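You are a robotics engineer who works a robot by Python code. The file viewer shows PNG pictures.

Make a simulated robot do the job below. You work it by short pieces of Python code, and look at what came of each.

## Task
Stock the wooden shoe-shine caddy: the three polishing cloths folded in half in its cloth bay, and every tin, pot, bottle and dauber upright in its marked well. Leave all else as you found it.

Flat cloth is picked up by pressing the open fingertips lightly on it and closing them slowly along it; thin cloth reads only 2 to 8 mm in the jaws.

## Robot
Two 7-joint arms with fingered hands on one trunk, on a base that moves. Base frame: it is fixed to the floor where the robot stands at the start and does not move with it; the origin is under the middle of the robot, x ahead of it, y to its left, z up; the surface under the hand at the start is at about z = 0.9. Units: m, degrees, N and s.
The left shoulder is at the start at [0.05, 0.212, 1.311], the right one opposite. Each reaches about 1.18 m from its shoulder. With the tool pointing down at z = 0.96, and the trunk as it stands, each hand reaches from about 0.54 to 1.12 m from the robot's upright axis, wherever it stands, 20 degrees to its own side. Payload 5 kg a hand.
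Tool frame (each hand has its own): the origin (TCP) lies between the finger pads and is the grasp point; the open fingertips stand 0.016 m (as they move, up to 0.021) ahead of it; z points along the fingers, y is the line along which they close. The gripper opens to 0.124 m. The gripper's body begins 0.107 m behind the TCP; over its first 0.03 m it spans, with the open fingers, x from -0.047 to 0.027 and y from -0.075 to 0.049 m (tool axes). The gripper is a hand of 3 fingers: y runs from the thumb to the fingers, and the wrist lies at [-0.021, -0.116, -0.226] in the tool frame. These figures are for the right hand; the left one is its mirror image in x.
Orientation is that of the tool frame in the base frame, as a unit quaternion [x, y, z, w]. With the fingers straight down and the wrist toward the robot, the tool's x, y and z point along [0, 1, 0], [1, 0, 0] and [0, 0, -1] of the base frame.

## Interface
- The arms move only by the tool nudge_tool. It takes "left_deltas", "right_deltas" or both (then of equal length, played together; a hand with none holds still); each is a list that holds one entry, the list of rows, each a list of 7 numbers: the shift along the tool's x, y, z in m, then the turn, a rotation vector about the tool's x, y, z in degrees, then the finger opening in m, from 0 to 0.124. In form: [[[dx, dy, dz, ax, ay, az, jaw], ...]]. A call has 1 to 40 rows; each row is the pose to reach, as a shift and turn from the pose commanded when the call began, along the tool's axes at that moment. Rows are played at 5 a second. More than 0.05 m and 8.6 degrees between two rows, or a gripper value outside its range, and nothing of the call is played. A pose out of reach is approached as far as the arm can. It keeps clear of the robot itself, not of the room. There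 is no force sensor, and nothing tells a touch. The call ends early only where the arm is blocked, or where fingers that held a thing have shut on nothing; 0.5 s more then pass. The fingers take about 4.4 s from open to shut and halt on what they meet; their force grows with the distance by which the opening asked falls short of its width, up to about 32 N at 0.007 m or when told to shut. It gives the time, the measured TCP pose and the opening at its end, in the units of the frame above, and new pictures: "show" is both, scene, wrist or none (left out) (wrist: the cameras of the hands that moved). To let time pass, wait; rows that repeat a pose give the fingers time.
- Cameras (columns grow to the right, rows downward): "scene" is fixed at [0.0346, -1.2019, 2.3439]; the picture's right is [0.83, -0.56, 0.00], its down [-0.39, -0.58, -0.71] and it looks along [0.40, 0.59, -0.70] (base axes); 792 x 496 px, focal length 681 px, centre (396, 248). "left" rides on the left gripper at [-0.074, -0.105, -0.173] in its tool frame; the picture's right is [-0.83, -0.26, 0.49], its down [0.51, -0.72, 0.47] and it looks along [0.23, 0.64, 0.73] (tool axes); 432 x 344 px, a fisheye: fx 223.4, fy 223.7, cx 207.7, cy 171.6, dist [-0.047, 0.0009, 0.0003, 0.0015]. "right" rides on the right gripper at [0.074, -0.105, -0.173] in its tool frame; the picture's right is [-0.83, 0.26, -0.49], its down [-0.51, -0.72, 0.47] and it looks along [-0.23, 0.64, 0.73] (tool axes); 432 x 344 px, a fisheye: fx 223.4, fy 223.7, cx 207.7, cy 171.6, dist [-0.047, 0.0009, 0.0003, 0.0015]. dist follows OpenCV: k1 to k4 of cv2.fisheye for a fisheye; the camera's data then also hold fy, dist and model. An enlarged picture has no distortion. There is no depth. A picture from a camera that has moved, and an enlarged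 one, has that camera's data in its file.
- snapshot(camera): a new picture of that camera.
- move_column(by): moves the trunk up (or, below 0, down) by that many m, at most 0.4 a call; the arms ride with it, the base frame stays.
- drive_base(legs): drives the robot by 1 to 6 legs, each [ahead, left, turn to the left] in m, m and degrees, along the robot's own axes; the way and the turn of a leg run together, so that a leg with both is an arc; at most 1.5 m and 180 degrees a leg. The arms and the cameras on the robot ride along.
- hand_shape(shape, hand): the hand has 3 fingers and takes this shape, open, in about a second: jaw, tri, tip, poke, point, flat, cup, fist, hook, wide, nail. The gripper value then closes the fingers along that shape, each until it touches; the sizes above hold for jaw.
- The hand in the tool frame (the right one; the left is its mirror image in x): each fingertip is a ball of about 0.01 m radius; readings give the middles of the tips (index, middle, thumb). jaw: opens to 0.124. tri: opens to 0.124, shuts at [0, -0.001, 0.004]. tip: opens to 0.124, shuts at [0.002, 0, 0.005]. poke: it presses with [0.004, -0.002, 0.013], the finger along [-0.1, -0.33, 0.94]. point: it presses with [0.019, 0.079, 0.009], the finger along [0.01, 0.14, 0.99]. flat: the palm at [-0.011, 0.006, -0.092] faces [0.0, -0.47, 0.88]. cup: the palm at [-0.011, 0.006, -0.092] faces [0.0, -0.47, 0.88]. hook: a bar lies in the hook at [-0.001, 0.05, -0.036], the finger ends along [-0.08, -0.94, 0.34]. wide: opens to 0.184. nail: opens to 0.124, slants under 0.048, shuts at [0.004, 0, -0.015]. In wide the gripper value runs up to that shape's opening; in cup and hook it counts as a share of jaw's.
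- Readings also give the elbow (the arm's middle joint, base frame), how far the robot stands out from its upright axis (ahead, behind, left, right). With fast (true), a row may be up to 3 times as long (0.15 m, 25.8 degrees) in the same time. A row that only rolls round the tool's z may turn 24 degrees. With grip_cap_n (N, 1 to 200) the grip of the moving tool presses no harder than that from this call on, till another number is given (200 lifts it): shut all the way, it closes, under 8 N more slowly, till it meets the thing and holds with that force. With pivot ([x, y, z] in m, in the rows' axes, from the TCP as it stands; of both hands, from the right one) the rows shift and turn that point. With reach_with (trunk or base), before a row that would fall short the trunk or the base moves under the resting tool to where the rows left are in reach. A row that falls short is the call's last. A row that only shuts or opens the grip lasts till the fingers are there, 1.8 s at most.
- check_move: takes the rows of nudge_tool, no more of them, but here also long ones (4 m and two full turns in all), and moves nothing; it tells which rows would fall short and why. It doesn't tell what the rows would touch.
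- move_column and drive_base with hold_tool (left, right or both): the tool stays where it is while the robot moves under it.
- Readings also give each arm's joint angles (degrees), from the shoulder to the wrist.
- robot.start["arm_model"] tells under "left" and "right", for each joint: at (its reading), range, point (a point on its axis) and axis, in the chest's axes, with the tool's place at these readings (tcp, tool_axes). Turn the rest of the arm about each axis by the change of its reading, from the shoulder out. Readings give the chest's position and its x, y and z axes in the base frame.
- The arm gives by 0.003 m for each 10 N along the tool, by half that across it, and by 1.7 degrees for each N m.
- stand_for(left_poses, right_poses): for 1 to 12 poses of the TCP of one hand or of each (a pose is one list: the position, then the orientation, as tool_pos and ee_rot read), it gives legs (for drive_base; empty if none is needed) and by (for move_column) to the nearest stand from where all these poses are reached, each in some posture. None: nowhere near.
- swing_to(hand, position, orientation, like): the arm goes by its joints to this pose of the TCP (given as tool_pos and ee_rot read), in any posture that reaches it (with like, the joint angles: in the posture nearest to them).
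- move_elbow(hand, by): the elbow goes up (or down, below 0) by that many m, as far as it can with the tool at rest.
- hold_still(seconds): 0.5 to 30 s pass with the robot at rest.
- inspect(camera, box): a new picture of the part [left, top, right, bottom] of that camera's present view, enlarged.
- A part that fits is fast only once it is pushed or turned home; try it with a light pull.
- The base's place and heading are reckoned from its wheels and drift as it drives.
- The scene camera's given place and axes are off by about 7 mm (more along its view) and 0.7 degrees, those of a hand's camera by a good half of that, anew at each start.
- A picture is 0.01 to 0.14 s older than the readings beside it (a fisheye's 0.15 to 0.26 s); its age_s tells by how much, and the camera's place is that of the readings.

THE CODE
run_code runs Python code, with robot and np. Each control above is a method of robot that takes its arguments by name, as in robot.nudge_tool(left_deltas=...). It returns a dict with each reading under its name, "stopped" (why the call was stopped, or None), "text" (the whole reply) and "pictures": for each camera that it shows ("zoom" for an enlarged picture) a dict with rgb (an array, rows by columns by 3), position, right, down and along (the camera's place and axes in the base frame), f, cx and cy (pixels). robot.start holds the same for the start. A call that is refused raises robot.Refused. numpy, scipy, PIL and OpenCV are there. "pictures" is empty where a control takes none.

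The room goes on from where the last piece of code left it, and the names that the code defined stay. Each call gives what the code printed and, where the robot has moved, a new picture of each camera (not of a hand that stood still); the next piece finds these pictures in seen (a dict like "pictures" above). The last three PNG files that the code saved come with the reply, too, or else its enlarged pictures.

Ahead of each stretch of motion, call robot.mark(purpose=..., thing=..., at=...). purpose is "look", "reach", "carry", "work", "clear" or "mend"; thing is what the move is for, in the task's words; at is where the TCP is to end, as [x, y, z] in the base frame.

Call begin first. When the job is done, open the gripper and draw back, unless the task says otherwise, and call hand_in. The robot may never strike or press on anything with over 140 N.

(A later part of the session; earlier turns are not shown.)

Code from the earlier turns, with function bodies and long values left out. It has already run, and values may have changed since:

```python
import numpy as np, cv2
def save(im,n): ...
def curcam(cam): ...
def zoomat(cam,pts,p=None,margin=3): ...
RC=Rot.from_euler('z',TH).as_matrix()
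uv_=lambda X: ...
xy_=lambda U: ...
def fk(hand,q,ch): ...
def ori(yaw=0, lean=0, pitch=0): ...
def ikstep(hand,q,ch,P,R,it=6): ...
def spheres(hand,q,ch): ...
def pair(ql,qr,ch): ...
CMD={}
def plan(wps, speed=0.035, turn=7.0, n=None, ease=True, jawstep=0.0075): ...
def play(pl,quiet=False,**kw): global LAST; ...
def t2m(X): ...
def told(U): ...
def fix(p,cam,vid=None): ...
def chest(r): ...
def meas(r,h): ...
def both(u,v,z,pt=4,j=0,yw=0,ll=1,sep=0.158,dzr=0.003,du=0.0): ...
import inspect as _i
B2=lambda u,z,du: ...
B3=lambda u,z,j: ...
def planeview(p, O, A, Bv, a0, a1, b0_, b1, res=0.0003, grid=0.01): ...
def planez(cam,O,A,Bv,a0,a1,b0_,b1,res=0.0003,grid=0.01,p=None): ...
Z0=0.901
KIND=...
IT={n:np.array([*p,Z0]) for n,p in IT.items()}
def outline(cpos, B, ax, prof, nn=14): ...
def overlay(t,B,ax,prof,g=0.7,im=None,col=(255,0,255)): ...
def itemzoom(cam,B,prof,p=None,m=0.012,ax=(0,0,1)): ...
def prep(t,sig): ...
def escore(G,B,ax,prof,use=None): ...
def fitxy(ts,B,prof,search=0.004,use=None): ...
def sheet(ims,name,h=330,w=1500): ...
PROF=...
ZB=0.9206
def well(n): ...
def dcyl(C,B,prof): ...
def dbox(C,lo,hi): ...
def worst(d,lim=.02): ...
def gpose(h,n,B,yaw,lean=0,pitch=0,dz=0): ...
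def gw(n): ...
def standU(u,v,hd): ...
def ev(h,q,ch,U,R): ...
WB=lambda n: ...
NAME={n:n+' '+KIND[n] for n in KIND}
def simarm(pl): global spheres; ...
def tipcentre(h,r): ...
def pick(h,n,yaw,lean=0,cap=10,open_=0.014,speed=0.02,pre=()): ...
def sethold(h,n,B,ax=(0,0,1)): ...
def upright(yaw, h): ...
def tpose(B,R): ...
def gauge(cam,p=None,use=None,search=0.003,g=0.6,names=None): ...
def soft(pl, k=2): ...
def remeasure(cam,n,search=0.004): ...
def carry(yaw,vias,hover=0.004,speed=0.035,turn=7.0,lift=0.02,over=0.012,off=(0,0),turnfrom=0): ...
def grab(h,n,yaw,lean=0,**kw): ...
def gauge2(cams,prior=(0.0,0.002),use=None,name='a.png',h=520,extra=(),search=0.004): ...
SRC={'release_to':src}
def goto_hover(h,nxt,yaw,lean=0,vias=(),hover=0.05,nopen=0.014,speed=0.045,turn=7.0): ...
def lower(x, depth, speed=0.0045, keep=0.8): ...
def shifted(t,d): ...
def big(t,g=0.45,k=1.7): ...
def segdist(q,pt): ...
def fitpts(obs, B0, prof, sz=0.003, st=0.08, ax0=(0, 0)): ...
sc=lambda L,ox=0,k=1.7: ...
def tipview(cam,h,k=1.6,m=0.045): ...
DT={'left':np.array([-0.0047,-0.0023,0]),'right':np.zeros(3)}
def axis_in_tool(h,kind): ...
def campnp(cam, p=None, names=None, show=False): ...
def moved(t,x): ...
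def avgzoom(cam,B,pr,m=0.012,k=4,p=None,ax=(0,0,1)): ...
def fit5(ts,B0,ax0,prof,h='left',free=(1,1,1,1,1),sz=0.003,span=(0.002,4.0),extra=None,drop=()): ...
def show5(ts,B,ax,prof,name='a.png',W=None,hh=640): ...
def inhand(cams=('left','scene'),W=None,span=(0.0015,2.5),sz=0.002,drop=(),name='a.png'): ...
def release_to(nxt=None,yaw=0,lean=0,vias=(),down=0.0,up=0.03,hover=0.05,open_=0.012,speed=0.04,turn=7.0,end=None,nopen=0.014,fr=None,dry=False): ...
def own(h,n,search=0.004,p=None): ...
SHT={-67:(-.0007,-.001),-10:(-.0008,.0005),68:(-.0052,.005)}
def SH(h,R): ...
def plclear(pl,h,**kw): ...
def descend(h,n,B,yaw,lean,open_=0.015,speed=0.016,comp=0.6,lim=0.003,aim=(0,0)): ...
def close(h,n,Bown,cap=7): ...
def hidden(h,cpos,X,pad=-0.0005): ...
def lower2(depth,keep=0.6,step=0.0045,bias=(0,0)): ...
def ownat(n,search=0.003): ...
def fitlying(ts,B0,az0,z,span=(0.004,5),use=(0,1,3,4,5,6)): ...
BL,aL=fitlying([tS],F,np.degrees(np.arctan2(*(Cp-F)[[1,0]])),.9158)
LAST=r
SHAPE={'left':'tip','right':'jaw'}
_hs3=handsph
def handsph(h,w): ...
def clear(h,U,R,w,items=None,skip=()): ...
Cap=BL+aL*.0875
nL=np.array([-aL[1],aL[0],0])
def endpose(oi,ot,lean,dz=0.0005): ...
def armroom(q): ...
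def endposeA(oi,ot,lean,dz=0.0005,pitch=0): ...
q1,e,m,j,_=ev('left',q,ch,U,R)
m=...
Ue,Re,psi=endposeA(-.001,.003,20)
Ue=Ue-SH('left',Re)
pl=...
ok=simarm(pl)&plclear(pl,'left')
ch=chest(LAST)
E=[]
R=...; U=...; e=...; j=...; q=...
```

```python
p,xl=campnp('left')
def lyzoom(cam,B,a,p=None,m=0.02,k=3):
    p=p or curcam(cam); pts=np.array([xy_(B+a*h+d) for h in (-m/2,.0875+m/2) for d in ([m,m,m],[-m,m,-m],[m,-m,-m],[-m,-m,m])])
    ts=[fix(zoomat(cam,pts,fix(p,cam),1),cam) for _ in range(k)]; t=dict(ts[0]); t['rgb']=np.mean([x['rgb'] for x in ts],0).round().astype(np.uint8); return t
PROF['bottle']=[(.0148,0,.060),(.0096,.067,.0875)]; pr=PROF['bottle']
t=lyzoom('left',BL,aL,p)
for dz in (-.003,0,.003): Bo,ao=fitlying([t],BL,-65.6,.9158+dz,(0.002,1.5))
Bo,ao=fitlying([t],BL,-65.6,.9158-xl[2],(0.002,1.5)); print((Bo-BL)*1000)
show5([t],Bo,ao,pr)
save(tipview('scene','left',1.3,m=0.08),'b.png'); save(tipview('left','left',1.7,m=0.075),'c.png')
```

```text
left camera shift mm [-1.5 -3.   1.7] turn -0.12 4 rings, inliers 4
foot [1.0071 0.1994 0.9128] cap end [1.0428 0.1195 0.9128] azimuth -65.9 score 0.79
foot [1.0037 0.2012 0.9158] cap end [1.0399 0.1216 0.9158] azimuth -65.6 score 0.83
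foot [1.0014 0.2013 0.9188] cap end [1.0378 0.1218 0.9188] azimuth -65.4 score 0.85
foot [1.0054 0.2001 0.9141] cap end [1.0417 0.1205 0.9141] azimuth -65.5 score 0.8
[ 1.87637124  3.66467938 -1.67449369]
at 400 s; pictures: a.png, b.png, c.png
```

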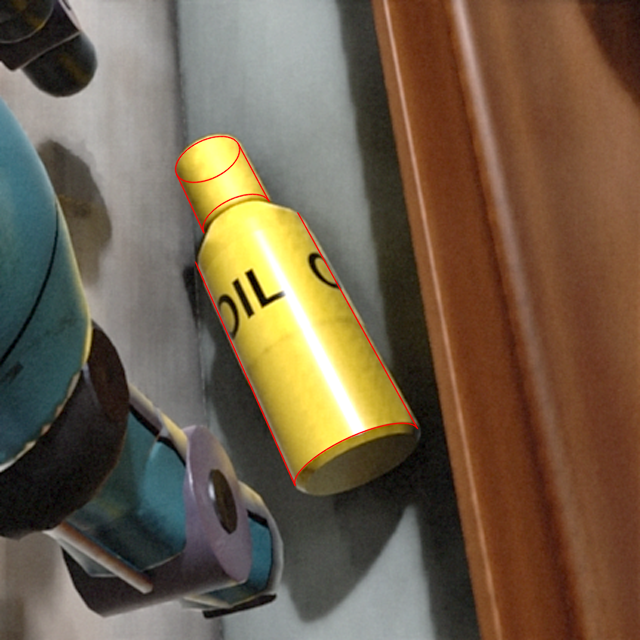

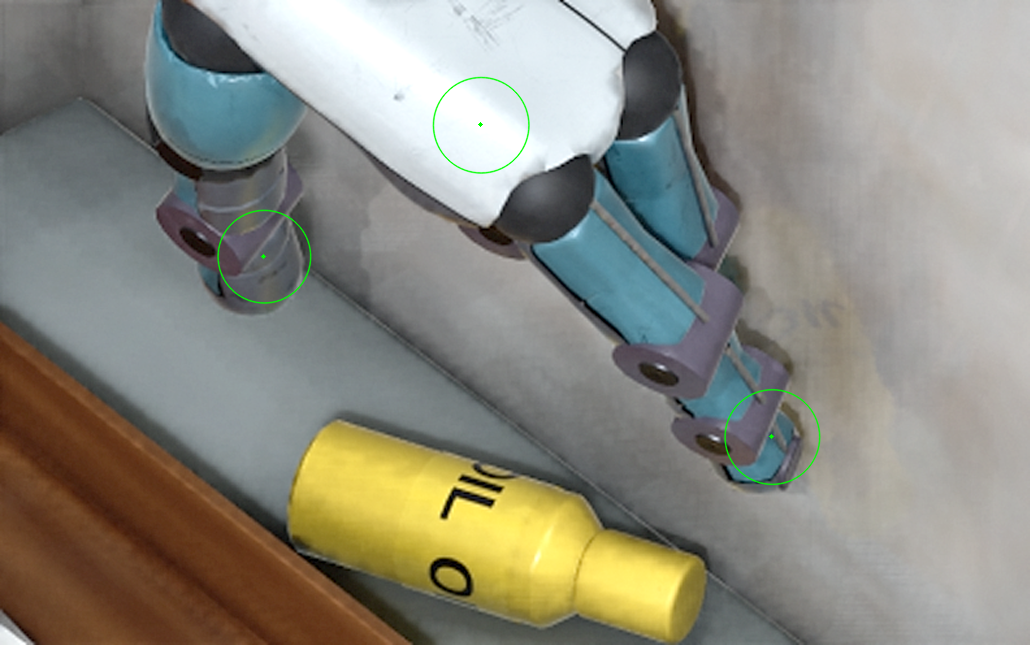

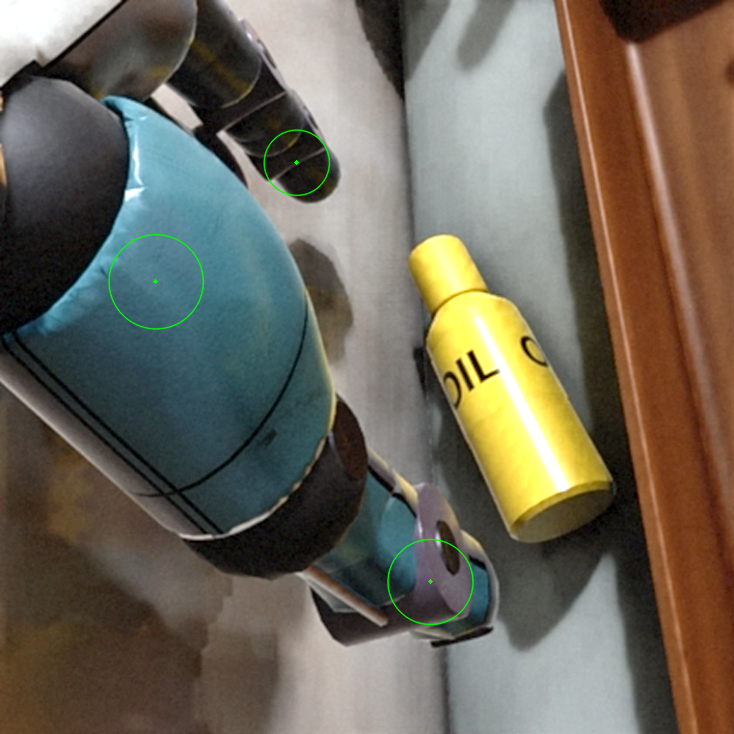

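```python
SHT[-67]=(-.0015,-.003)
def endposeA(B,a,oi,ot,lean,dz=0.0005):
    n=np.array([-a[1],a[0],0]); I=B+a*.0965+n*oi; T=B-a*.009+n*ot; d=I-T; psi=np.degrees(np.arctan2(d[1],d[0]))-0.3; R=ori(psi,lean)
    return (I+T)/2+[0,0,dz]-R@(DT['left']+[-.0002,0,.004]),R,psi
Ue,Re,psi=endposeA(Bo,ao,-.001,.003,20,dz=0.001); print(Ue,psi)
pl=soft(plan({'left':[(Ue+[0,0,0.032],Re,0.1),(Ue,Re,0.1)]},speed=0.013),2)
if simarm(pl)&plclear(pl,'left',lim=0.001):
    robot.mark(purpose='mend',thing=NAME['OIL'],at=told(Ue)); r=play(pl)
    save(tipview('scene','left',1.3,m=0.08),'a.png'); save(tipview('left','left',1.7,m=0.075),'b.png')
```

```text
[1.0268636  0.15917802 0.91997874] -67.99026232884093
  rows 8 {('l', 'side'): (0.046, 'wrist', 0)} {'left': [82.0, 24.0, -27.0, 37.0, 68.0, -70.0, -88.0]}
  near: [(0.0026, 'top', 'tip', 7), (0.0063, 'wall', 'tip', 2), (0.0083, 'bay', 'tip_ip', 5)]
t 402.2 chest [0.1199, -0.2411, 1.3167]
left U [1.0266 0.159  0.92  ] err mm [-0.2 -0.2  0. ] deg [-0.   0.1 -0. ] w 0.1006 q [82.3, 23.7, -26.4, 36.6, 67.8, -69.9, -87.6] elbow [0.496 0.162 1.132]
   tips [[0.0003, 0.0592, 0.0046], [0.0133, -0.0041, -0.0569], [0.0001, -0.0603, 0.0033]] z [0.9058, 0.968, 0.907]
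at 402 s; pictures: scene, left, a.png, b.png
```

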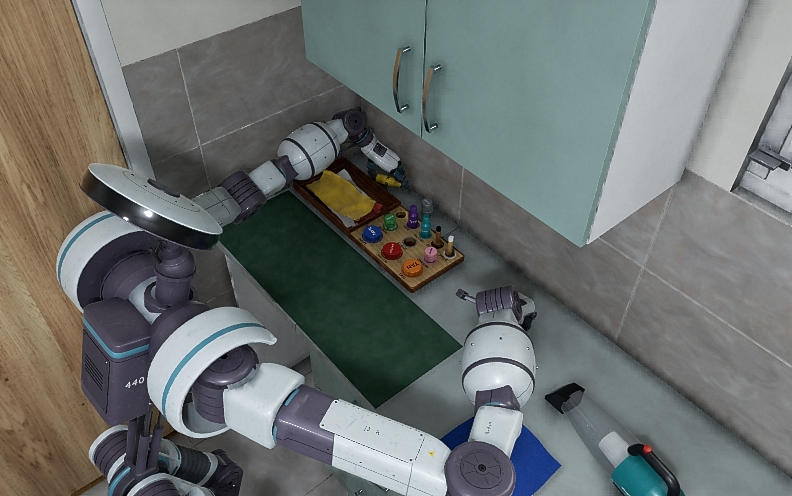

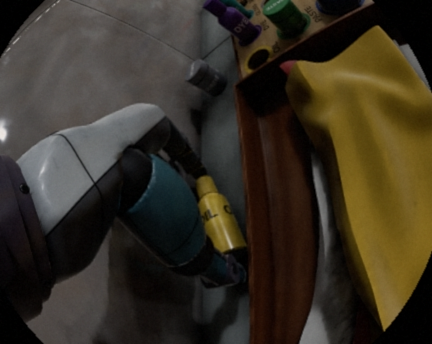

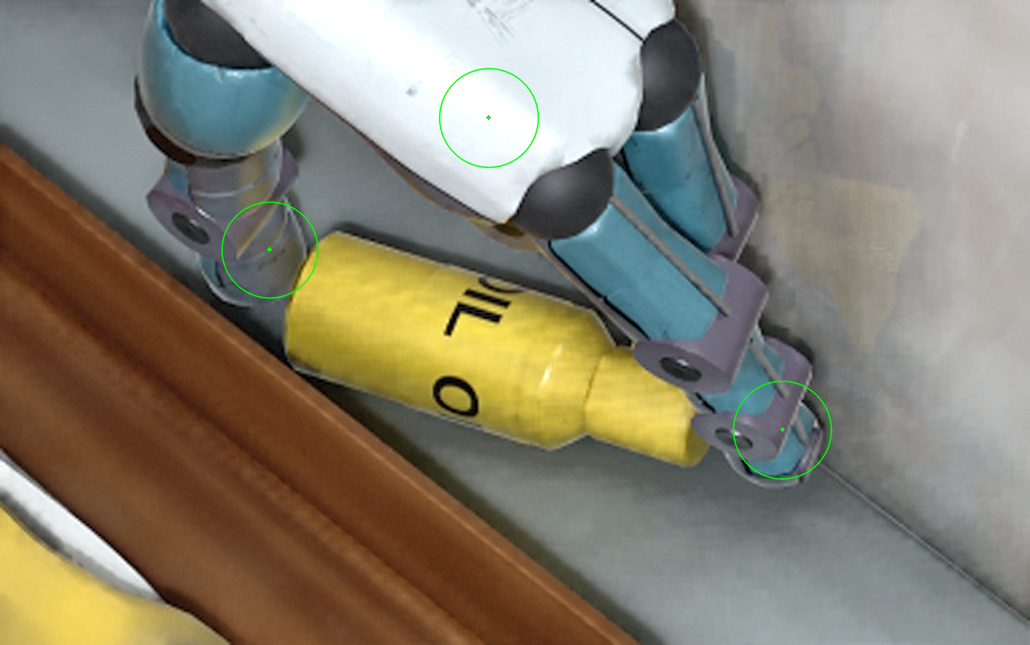

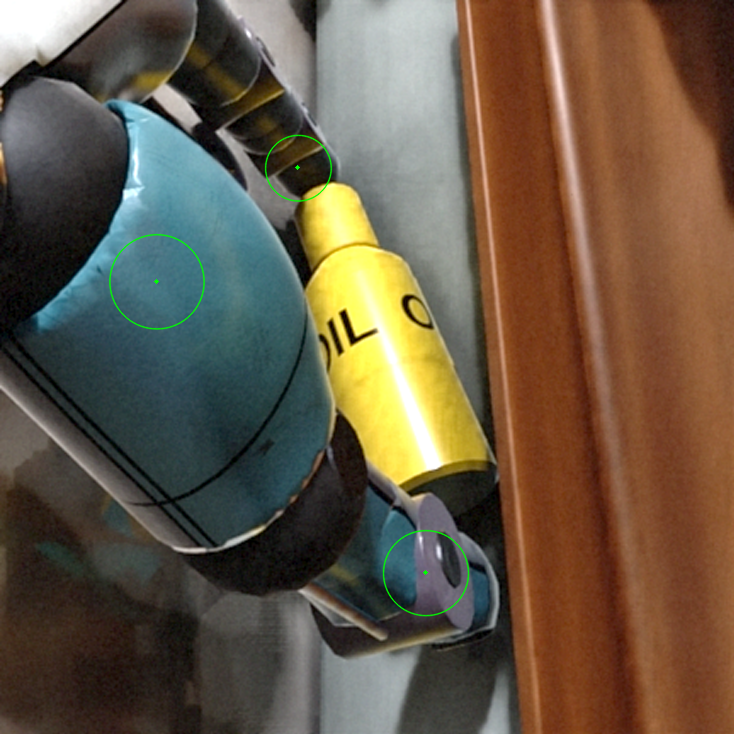

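```python
U,R,_=CMD['left']; r=play({'left':[(U,R,0.0)]*2},grip_cap_n=9)
if 0.078<r['left_width']<0.092:
    pl={'left':[(U+d,R,0.0) for d in ([0,0,.003],[-.001,0,.008],[-.002,0,.011],[-.002,0,.012])]}; r=play(pl)
save(tipview('scene','left',1.3,m=0.08),'a.png'); save(tipview('left','left',1.7,m=0.075),'b.png')
```

```text
t 403.9 chest [0.12, -0.2411, 1.3167]
left U [1.0269 0.1591 0.9199] err mm [-0.  -0.  -0.1] deg [-0.   0.1 -0. ] w 0.0847 q [82.3, 23.7, -26.4, 36.6, 67.8, -69.9, -87.6] elbow [0.496 0.162 1.132]
   tips [[-0.0001, 0.0552, 0.0054], [0.0129, -0.0041, -0.0657], [-0.0002, -0.0517, 0.0045]] z [0.9048, 0.9761, 0.9056]
t 405.1 chest [0.12, -0.2411, 1.3167]
left U [1.0249 0.1594 0.9315] err mm [ 0.   0.2 -0.5] deg [-0.   0.1 -0. ] w 0.0852 q [82.2, 24.3, -26.3, 38.6, 67.6, -70.8, -86.2] elbow [0.493 0.166 1.132]
   tips [[-0.0001, 0.0552, 0.0054], [0.0129, -0.0017, -0.0709], [-0.0002, -0.0517, 0.0045]] z [0.9164, 0.9925, 0.9172]
at 405 s; pictures: scene, left, a.png, b.png
```

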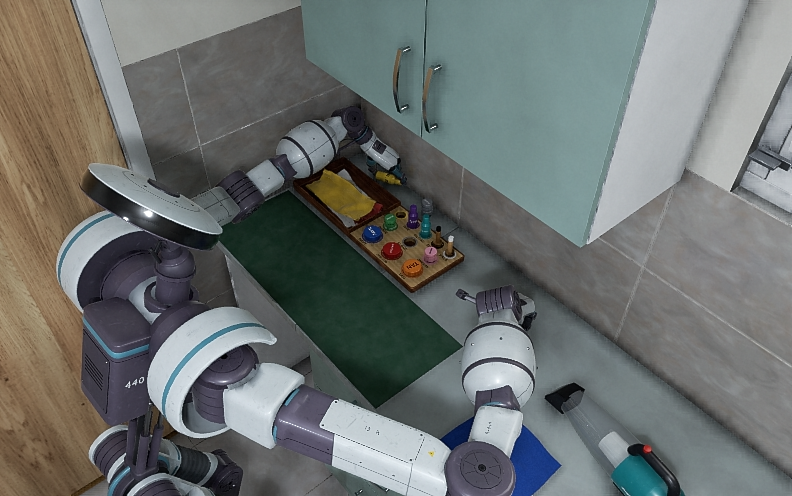

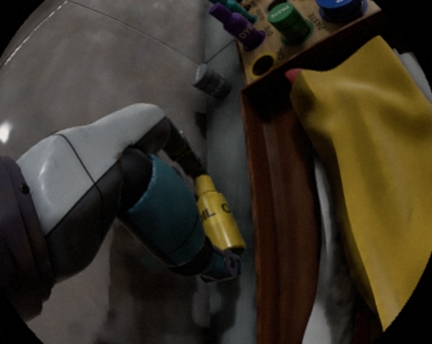

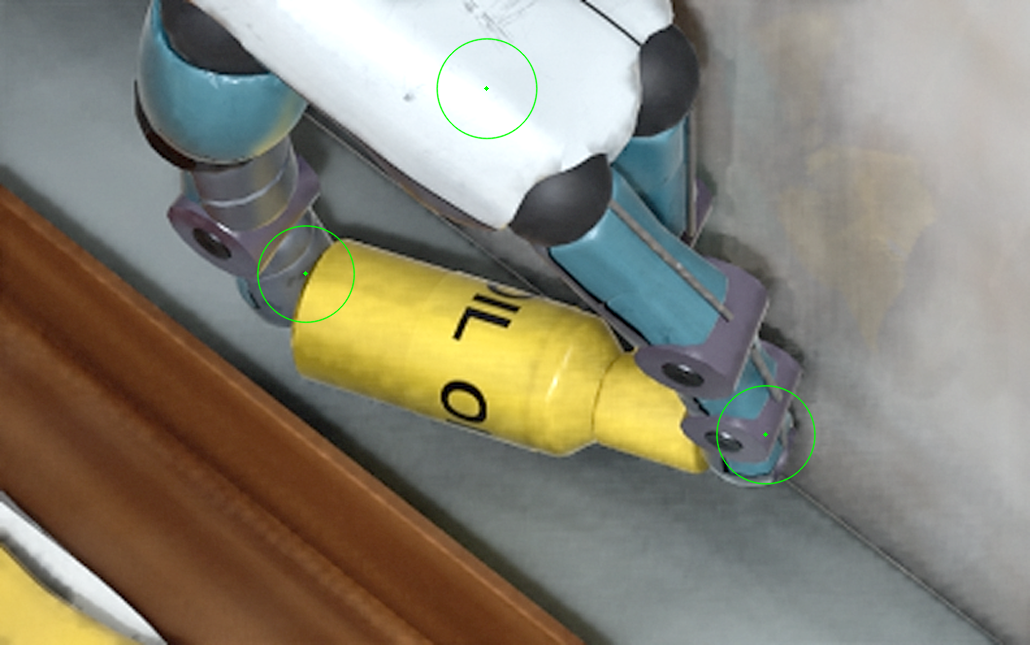

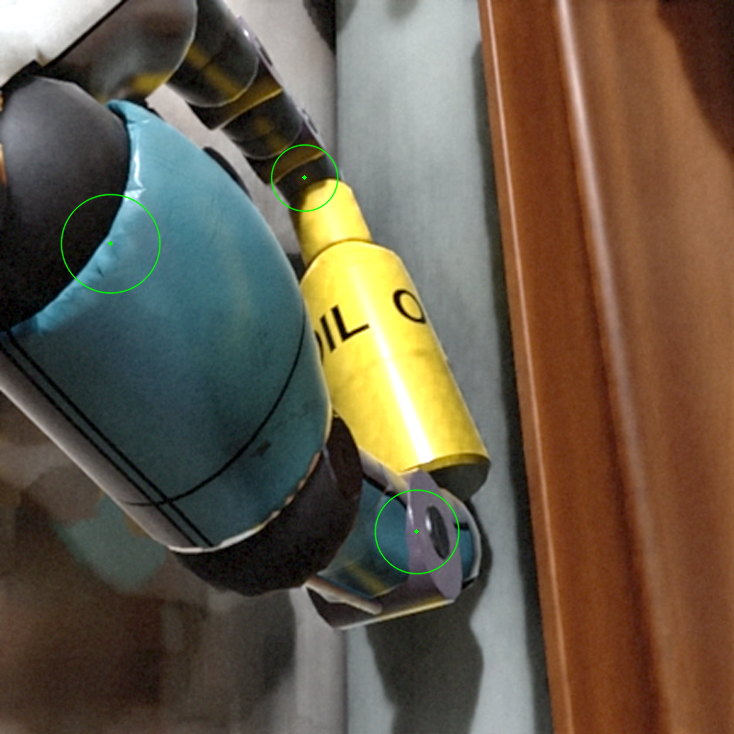

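```python
def elbows(pl,h='left'):
    ch=chest(LAST); q=LAST[h+'_joint angles']; E=[]
    for U,R,j in pl[h]:
        q,e=ikstep(h,q,ch,xy_(U),RC@R); E.append(uv_(fk(h,q,ch)[2][3]))
    return np.array(E)
R0=CMD['left'][1]; LD=np.array([0.69,-0.18,0.9222])
wp=[([1.022,0.157,0.962],R0,0.),([0.995,0.105,1.012],ori(-68,18),0.),([0.91,-0.01,1.028],ori(-72,14),0.),([0.77,-0.135,0.99],ori(-80,9),0.),(LD+[0.004,0,0.02],ori(-84,7),0.),(LD,ori(-84,7),0.)]
pl=soft(plan({'left':wp},speed=0.03),2)
ok=simarm(pl)&plclear({'left':[(U,R,0.086) for U,R,j in pl['left']]},'left'); E=elbows(pl); print(E[::3].round(3))
if ok and E[:,1].max()<0.235:
    robot.mark(purpose='mend',thing=NAME['OIL'],at=told(LD)); r=play(pl)
    save(tipview('scene','left',1.3,m=0.08),'a.png'); save(tipview('left','left',1.7,m=0.075),'b.png')
```

```text
rows 26 {('l', 'side'): (0.046, 'wrist', 0), ('l', 'top'): (0.025, 'fore', 23)} {'left': [54.0, 28.0, -34.0, 109.0, 65.0, -86.0, -41.0]}
  near: [(0.0057, 'top', 'tip', 25), (0.0114, 'wall', 'tip', 0)]
[[0.492 0.169 1.133]
 [0.485 0.182 1.132]
 [0.469 0.188 1.108]
 [0.453 0.188 1.081]
 [0.436 0.186 1.055]
 [0.415 0.182 1.027]
 [0.391 0.178 0.998]
 [0.362 0.177 0.973]
 [0.351 0.178 0.965]]
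t 410.4 chest [0.1199, -0.2413, 1.3167]
left U [ 0.6907 -0.18    0.9233] err mm [0.7 0.  1.1] deg [-0.2  0.1 -0.1] w 0.0852 q [54.5, 28.5, -35.5, 108.5, 66.3, -84.3, -40.7] elbow [0.354 0.186 0.972]
   tips [[-0.0001, 0.0552, 0.0054], [0.0129, -0.0017, -0.0709], [-0.0002, -0.0517, 0.0045]] z [0.9081, 0.9852, 0.9087]
at 410 s; pictures: scene, left, a.png, b.png
```

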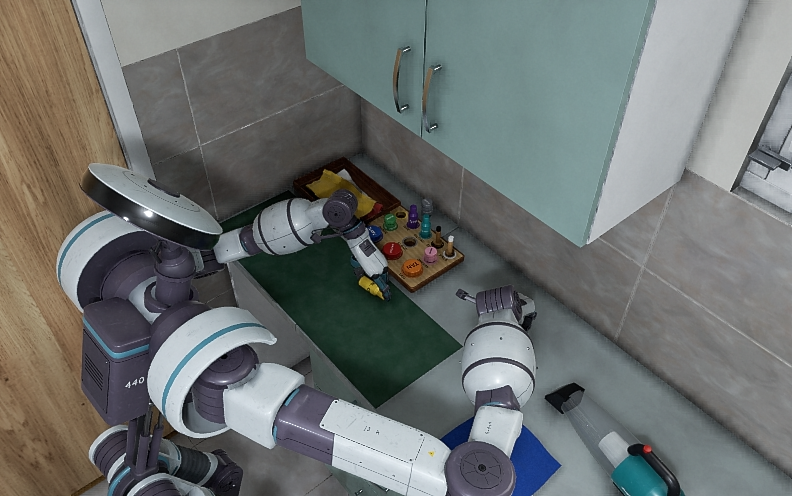

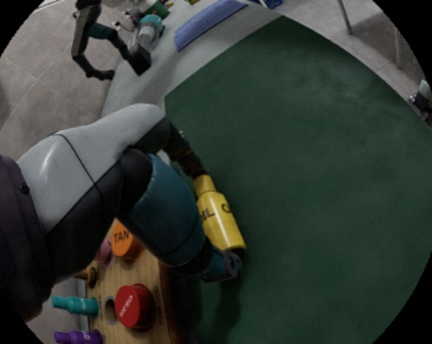

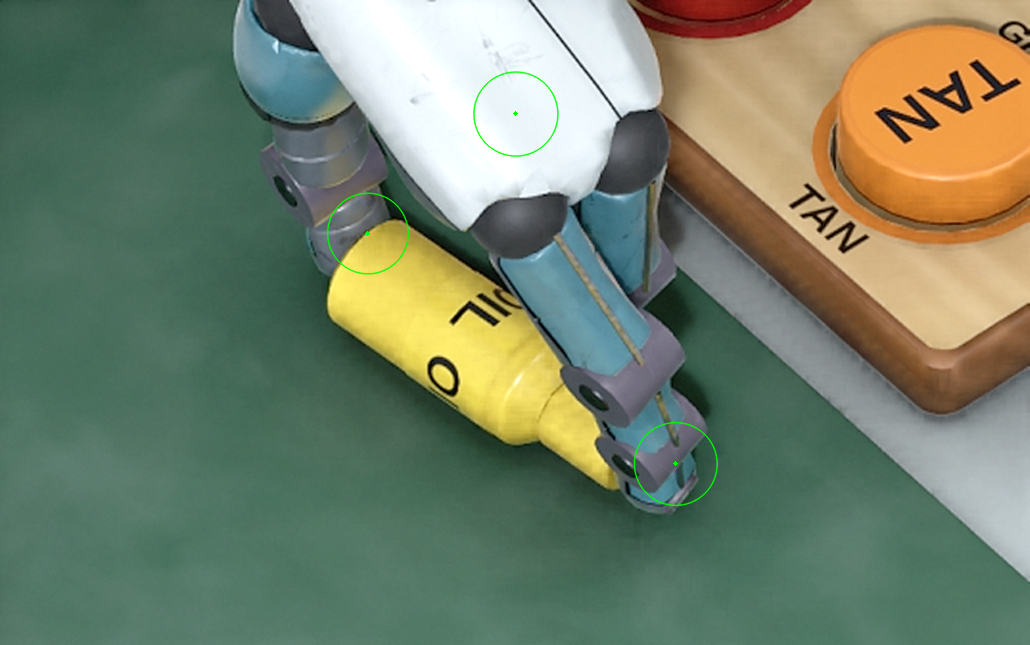

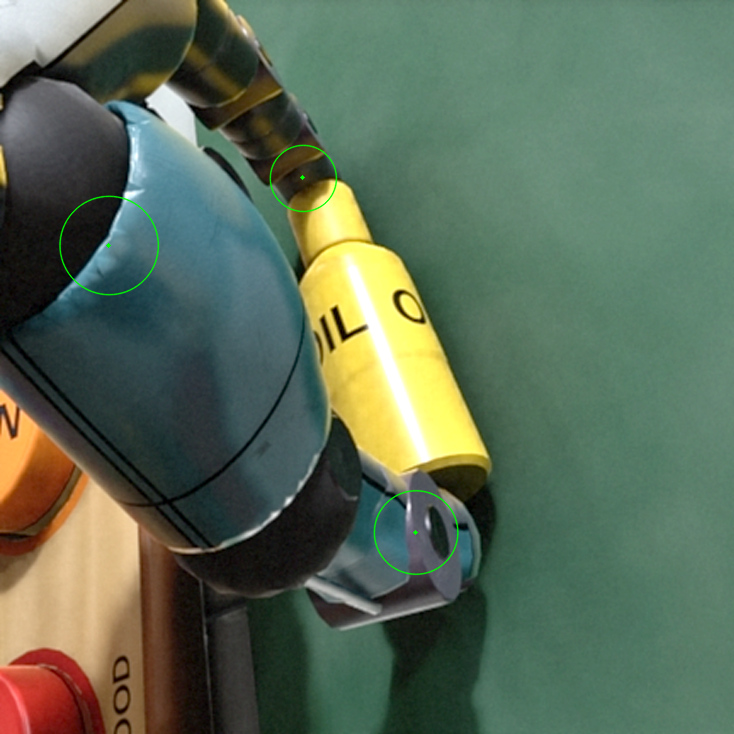

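```python
P,R=meas(LAST,'left'); a0=R[:,1].copy(); a0[2]=0; a0/=np.linalg.norm(a0); B0=P+R@(DT['left']+[0,.0015,.004])-a0*.0438
p,xl=campnp('left'); tL=moved(lyzoom('left',B0,a0,p),xl); p,xs=campnp('scene'); tS=moved(lyzoom('scene',B0,a0,p),xs)
for z in (.9168,.920):
    for t in (tL,tS): Bm,am=fitlying([t],B0,-82,z,(0.003,2))
```

```text
left camera shift mm [-2.7 -3.7 -1.3] turn -0.14 4 rings, inliers 3
scene camera shift mm [-1.1  1.  -0.3] turn -0.05 11 rings, inliers 11
foot [ 0.6769 -0.1393  0.9168] cap end [ 0.6892 -0.226   0.9168] azimuth -81.9 score 0.94
foot [ 0.6791 -0.1376  0.9168] cap end [ 0.6905 -0.2243  0.9168] azimuth -82.5 score 1.01
foot [ 0.6753 -0.1368  0.92  ] cap end [ 0.6876 -0.2234  0.92  ] azimuth -81.9 score 0.94
foot [ 0.6774 -0.1398  0.92  ] cap end [ 0.6888 -0.2266  0.92  ] azimuth -82.5 score 1.02
at 410 s; pictures: 1931_zoom.png, 1932_zoom.png, 1933_zoom.png
```

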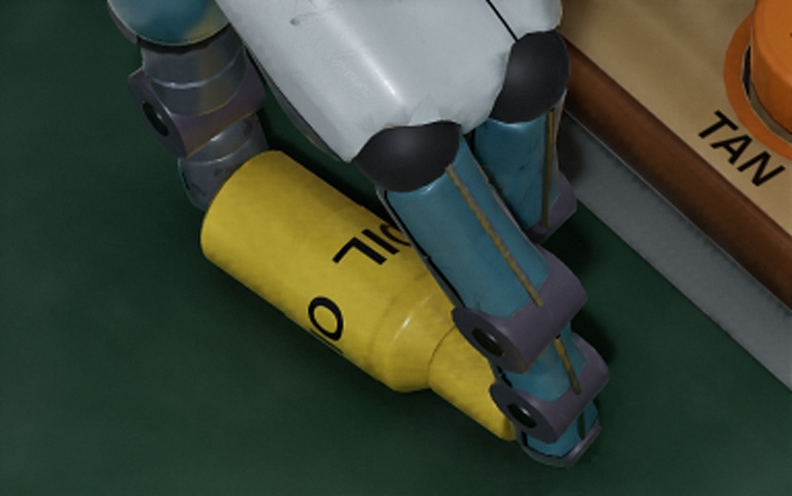

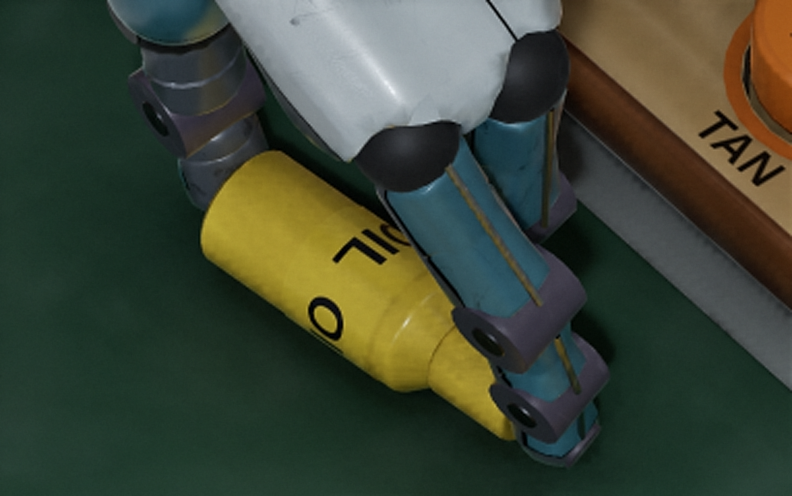

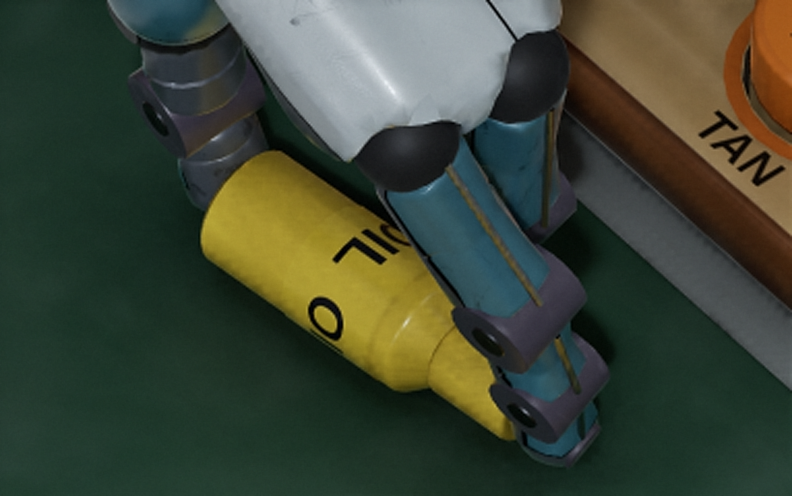

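```python
BM=np.array([0.678,-0.1386,0.9168]); aM=np.array([np.cos(np.radians(-82.2)),np.sin(np.radians(-82.2)),0])
def cappose(B,a,hh,lean,dz=0):
    psi=np.degrees(np.arctan2(a[1],a[0]))+90; R=ori(psi,lean); return B+a*hh+[0,0,dz]-R@(DT['left']+[-.0008,0,.0042]),R
Uc,Rc=cappose(BM,aM,.076,0); U0,R0,_=CMD['left']
c0=list(CMD['left']); CMD['left']=[U0-[0,0,.001],R0,0.1]
pl=plan({'left':[(U0+[0,0,0.03],R0,0.098),((U0+Uc)/2+[0,0,0.045],ori(-40,3),0.065),(Uc+[0,0,0.035],Rc,0.036),(Uc,Rc,0.034)]},speed=0.03,jawstep=0.0054); CMD['left']=c0
simarm(pl); E=elbows(pl); print(E[::3].round(3))
ch=chest(LAST); q=LAST['left_joint angles']
for U,R,j in pl['left']: q,e=ikstep('left',q,ch,xy_(U),RC@R)
print(np.round(q),armroom(q))
Bs=BM+aM*0; 
for th,lean in ((20,-8),(45,-20),(70,-25),(90,-20),(90,-40),(90,-55)):
    t=np.radians(th); E0=BM-[0,0,.0148]; ax=aM*np.cos(t)+np.array([0,0,1])*np.sin(t); nn=-aM*np.sin(t)+np.array([0,0,1])*np.cos(t); G=E0+nn*.0148+ax*.076; R=ori(7.8,lean)
    q,e,m,j,_=ev('left',q,ch,G-R@(DT['left']+[0,0,.004]),R); print(th,lean,np.round(q),m.round(),j,armroom(q),uv_(fk('left',q,ch)[2][3]).round(3))
```

```text
rows 20 {('l', 'top'): (0.001, 'fore', 16), ('l', 'lim'): (7.1, 'j6', 16)} {'left': [46.0, 15.0, -39.0, 119.0, 3.0, -104.0, 45.0]}
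[[0.357 0.186 0.975]
 [0.365 0.185 0.981]
 [0.356 0.175 0.967]
 [0.349 0.15  0.948]
 [0.347 0.11  0.928]
 [0.348 0.071 0.915]
 [0.333 0.07  0.906]]
[  46.   15.  -39.  119.    3. -104.   45.] side 0.205 top 0.011 items 0.189
20 -8 [  44.   15.  -33.  123.    9. -101.   46.] 14.0 6 side 0.196 top 0.023 items 0.200 [0.312 0.08  0.898]
45 -20 [ 40.  17. -23. 126.  18. -95.  46.] 18.0 4 side 0.180 top 0.034 items 0.216 [0.28  0.095 0.887]
70 -25 [ 37.  19. -17. 128.  25. -92.  45.] 16.0 4 side 0.162 top 0.045 items 0.226 [0.259 0.113 0.885]
90 -20 [ 38.  21. -17. 128.  25. -95.  44.] 16.0 4 side 0.142 top 0.050 items 0.229 [0.263 0.133 0.894]
90 -40 [ 30.  18.  -6. 127.  38. -81.  43.] 17.0 4 side 0.161 top 0.045 items 0.208 [0.202 0.113 0.867]
90 -55 [ 24.  15.   1. 123.  50. -71.  39.] 21.0 4 side 0.185 top 0.024 items 0.187 [0.163 0.088 0.852]
at 410 s; pictures: none, as the robot has not moved
```

```python
U0,R0,_=CMD['left']; U1=U0-[0,0,.001]
robot.mark(purpose='mend',thing=NAME['OIL'],at=told(U1)); r=play({'left':[(U1,R0,0.0),(U1,R0,0.1)]})
pl=plan({'left':[(U1+[0,0,0.03],R0,0.099),((U1+Uc)/2+[0,0,0.05],ori(-35,2),0.06)]},speed=0.03,jawstep=0.0054)
if simarm(pl):
    robot.mark(purpose='mend',thing=NAME['OIL'],at=told(Uc)); r=play(pl); print(armroom(np.array(r['left_joint angles'])))
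p,xs=campnp('scene'); tS=moved(lyzoom('scene',BM,aM,p),xs); B_,a_=fitlying([tS],BM,-82,.9168,(0.006,3)); show5([tS],B_,a_,pr)
```

```text
t 412.1 chest [0.1199, -0.2411, 1.3166]
left U [ 0.6903 -0.18    0.9213] err mm [ 0.3 -0.   0.1] deg [-0.   0.1 -0. ] w 0.0986 q [54.4, 28.5, -35.6, 108.5, 66.2, -84.2, -40.8] elbow [0.353 0.185 0.971]
   tips [[-0.0007, 0.0591, 0.0051], [0.0135, -0.0051, -0.058], [-0.0001, -0.0611, 0.0025]] z [0.9062, 0.9705, 0.9088]
  rows 13 {('l', 'top'): (0.021, 'fore', 12)} {'left': [52.0, 23.0, -34.0, 120.0, 36.0, -92.0, 11.0]}
t 415.2 chest [0.1195, -0.2411, 1.3175]
left U [ 0.6907 -0.1952  0.9719] err mm [ 0.6 -0.2  0.8] deg [-0.2  0.2  0.1] w 0.0602 q [51.8, 23.0, -33.4, 119.9, 35.8, -92.1, 10.7] elbow [0.35  0.144 0.946]
   tips [[0.0007, 0.0394, 0.0053], [0.0131, -0.0036, -0.0576], [-0.0007, -0.0411, 0.0023]] z [0.9566, 1.0199, 0.9596]
side 0.133 top 0.020 items 0.180
scene camera shift mm [-0.   0.8 -0.8] turn -0.02 10 rings, inliers 10
foot [ 0.6784 -0.1384  0.9168] cap end [ 0.6908 -0.225   0.9168] azimuth -81.9 score 1.35
at 415 s; pictures: scene, left, a.png
```

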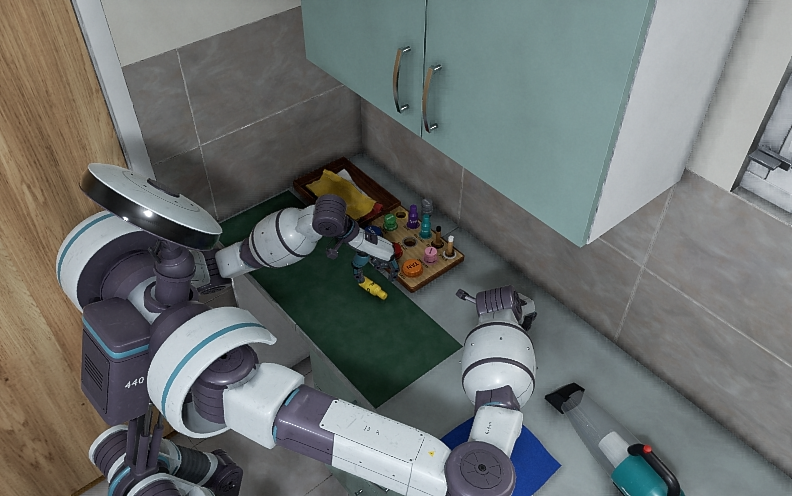

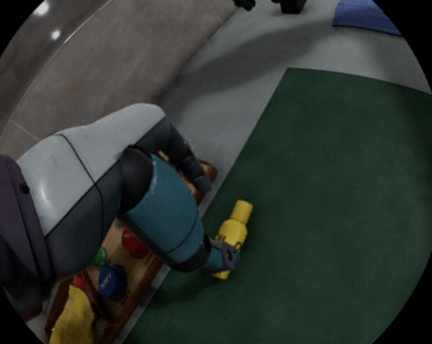

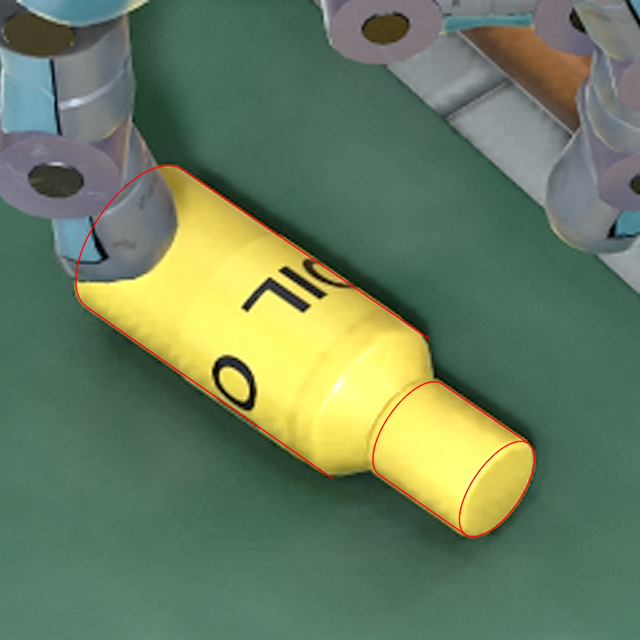

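```python
BM,aM=B_,a_
robot.mark(purpose='mend',thing=NAME['OIL'],at=told(CMD['left'][0]))
r=robot.move_elbow(hand='left',by=0.045); LAST=r; print(r['stopped'],uv_(t2m(r['left_elbow'])).round(3),armroom(np.array(r['left_joint angles'])))
Uc,Rc=cappose(BM,aM,.0755,0); Uc=Uc-np.array([-.002,0,0])
pl=soft(plan({'left':[(Uc+[0,0,0.03],Rc,0.034)]},speed=0.03,jawstep=0.0054),2)
if simarm(pl):
    robot.mark(purpose='mend',thing=NAME['OIL'],at=told(Uc)); r=play(pl); print(armroom(np.array(r['left_joint angles'])))
    p,xl=campnp('left'); t=lyzoom('left',BM,aM,p); Bo,ao=fitlying([t],BM-xl[:3],-82,.9168-xl[2],(0.003,2)); show5([t],Bo,ao,pr); save(tipview('scene','left',1.3,m=0.05),'b.png')
```

```text
None [0.368 0.193 0.987] side 0.088 top 0.051 items 0.183
  rows 11 {('l', 'top'): (0.011, 'fore', 8), ('l', 'lim'): (8.7, 'j6', 10)} {'left': [54.0, 19.0, -45.0, 120.0, 10.0, -106.0, 53.0]}
at 416 s; pictures: scene
```

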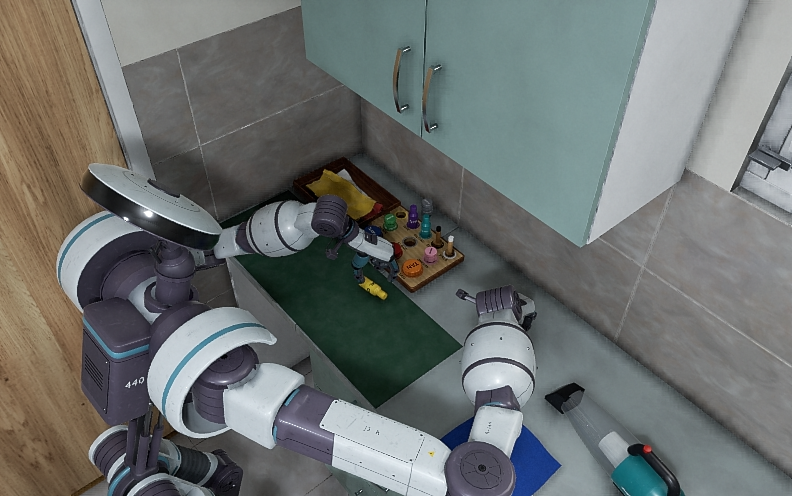

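```python
SRC['simarm']=_i.getsource(simarm).replace("{'err':-0.001,'lim':3}.get(k[1],0.012)","{'err':-0.001,'lim':3,'top':0.008}.get(k[1],0.012)"); exec(SRC['simarm'])
if simarm(pl):
    robot.mark(purpose='mend',thing=NAME['OIL'],at=told(Uc)); r=play(pl); print(armroom(np.array(r['left_joint angles'])))
    p,xl=campnp('left'); t=lyzoom('left',BM,aM,p); Bo,ao=fitlying([t],BM-xl[:3],-82,.9168-xl[2],(0.003,2)); show5([t],Bo,ao,pr); save(tipview('scene','left',1.3,m=0.05),'b.png')
```

```text
rows 11 {('l', 'top'): (0.011, 'fore', 8), ('l', 'lim'): (8.7, 'j6', 10)} {'left': [54.0, 19.0, -45.0, 120.0, 10.0, -106.0, 53.0]}
t 418.9 chest [0.12, -0.2411, 1.3168]
left U [ 0.6931 -0.2091  0.9511] err mm [ 0.3 -0.   0.1] deg [-0.1  0.1 -0.2] w 0.0336 q [54.2, 19.4, -44.5, 120.3, 10.5, -106.1, 52.7] elbow [0.369 0.112 0.944]
   tips [[-0.0018, 0.0251, 0.0052], [0.0132, -0.0041, -0.0569], [-0.0004, -0.0263, 0.0034]] z [0.9359, 0.998, 0.9377]
side 0.167 top 0.011 items 0.187
left camera shift mm [-1.2  4.6 -1. ] turn -0.04 2 rings, inliers 2
foot [ 0.6741 -0.1439  0.9178] cap end [ 0.6935 -0.2293  0.9178] azimuth -77.2 score 0.6
at 419 s; pictures: scene, left, a.png, b.png
```

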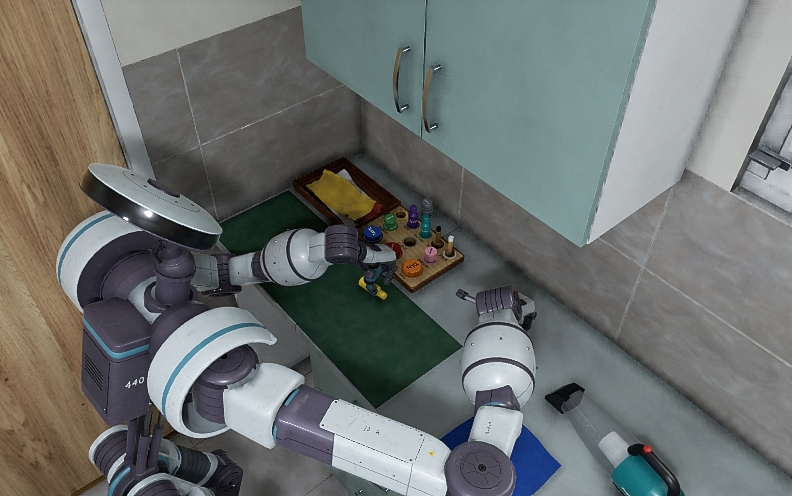

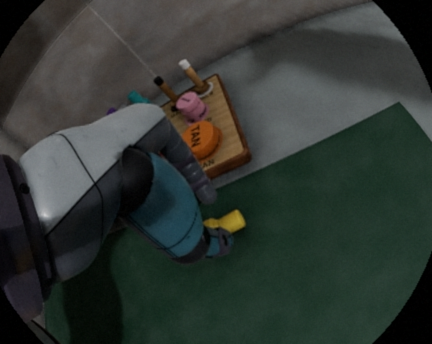

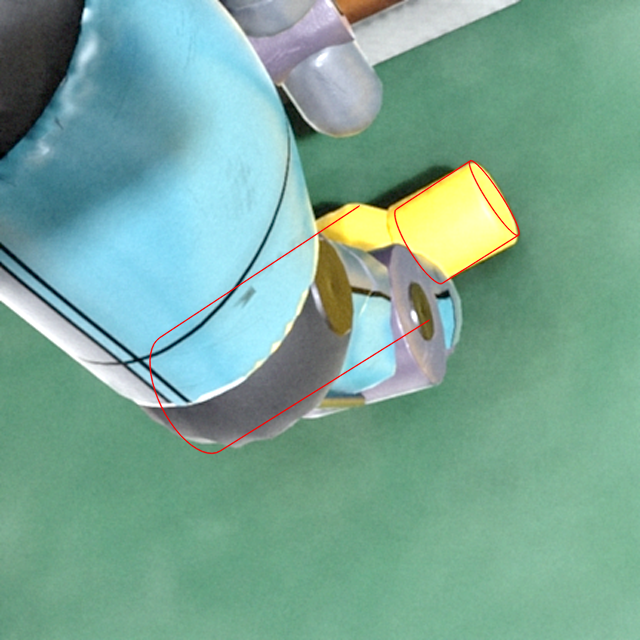

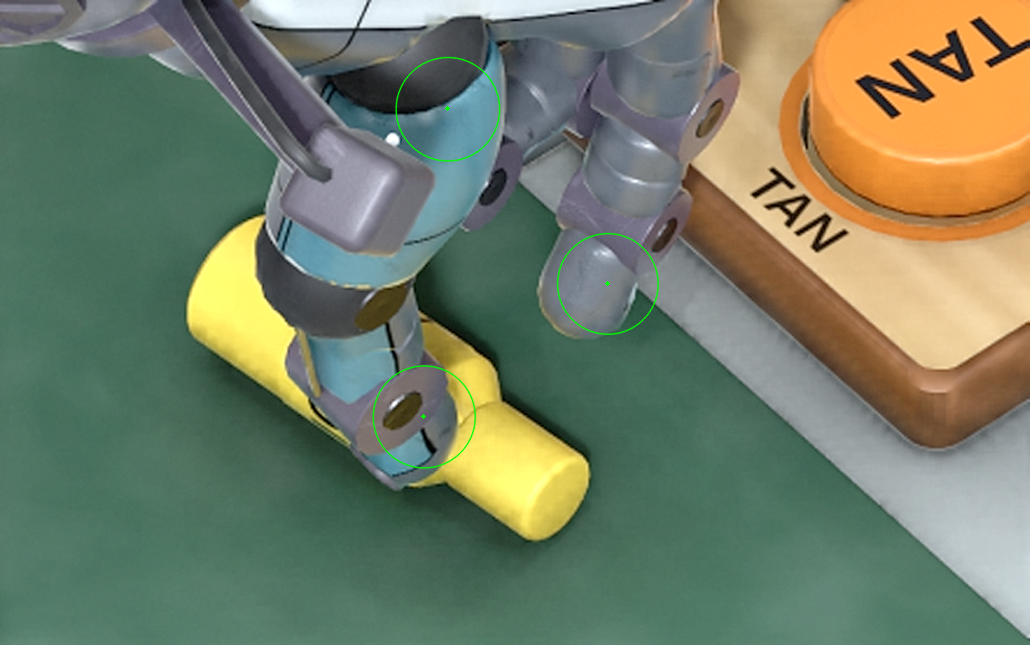

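```python
import inspect as _i
print(CMD['left'], LAST['left_fingertips'], LAST['left_width'])
s=robot.snapshot(camera='scene'); l=robot.snapshot(camera='left')
from PIL import Image
Image.fromarray(s['pictures']['scene']['rgb']).resize((1584,992)).save('s.png'); Image.fromarray(l['pictures']['left']['rgb']).resize((1296,1032)).save('l.png')
```

```text
[array([ 0.69284475, -0.20907723,  0.951     ]), array([[-0.14149367,  0.98993916, -0.        ],
       [ 0.98993916,  0.14149367,  0.        ],
       [ 0.        , -0.        , -1.        ]]), 0.034] [[-0.0018, 0.0251, 0.0052], [0.0132, -0.0041, -0.0569], [-0.0004, -0.0263, 0.0034]] 0.0336
at 419 s; pictures: s.png, l.png
```

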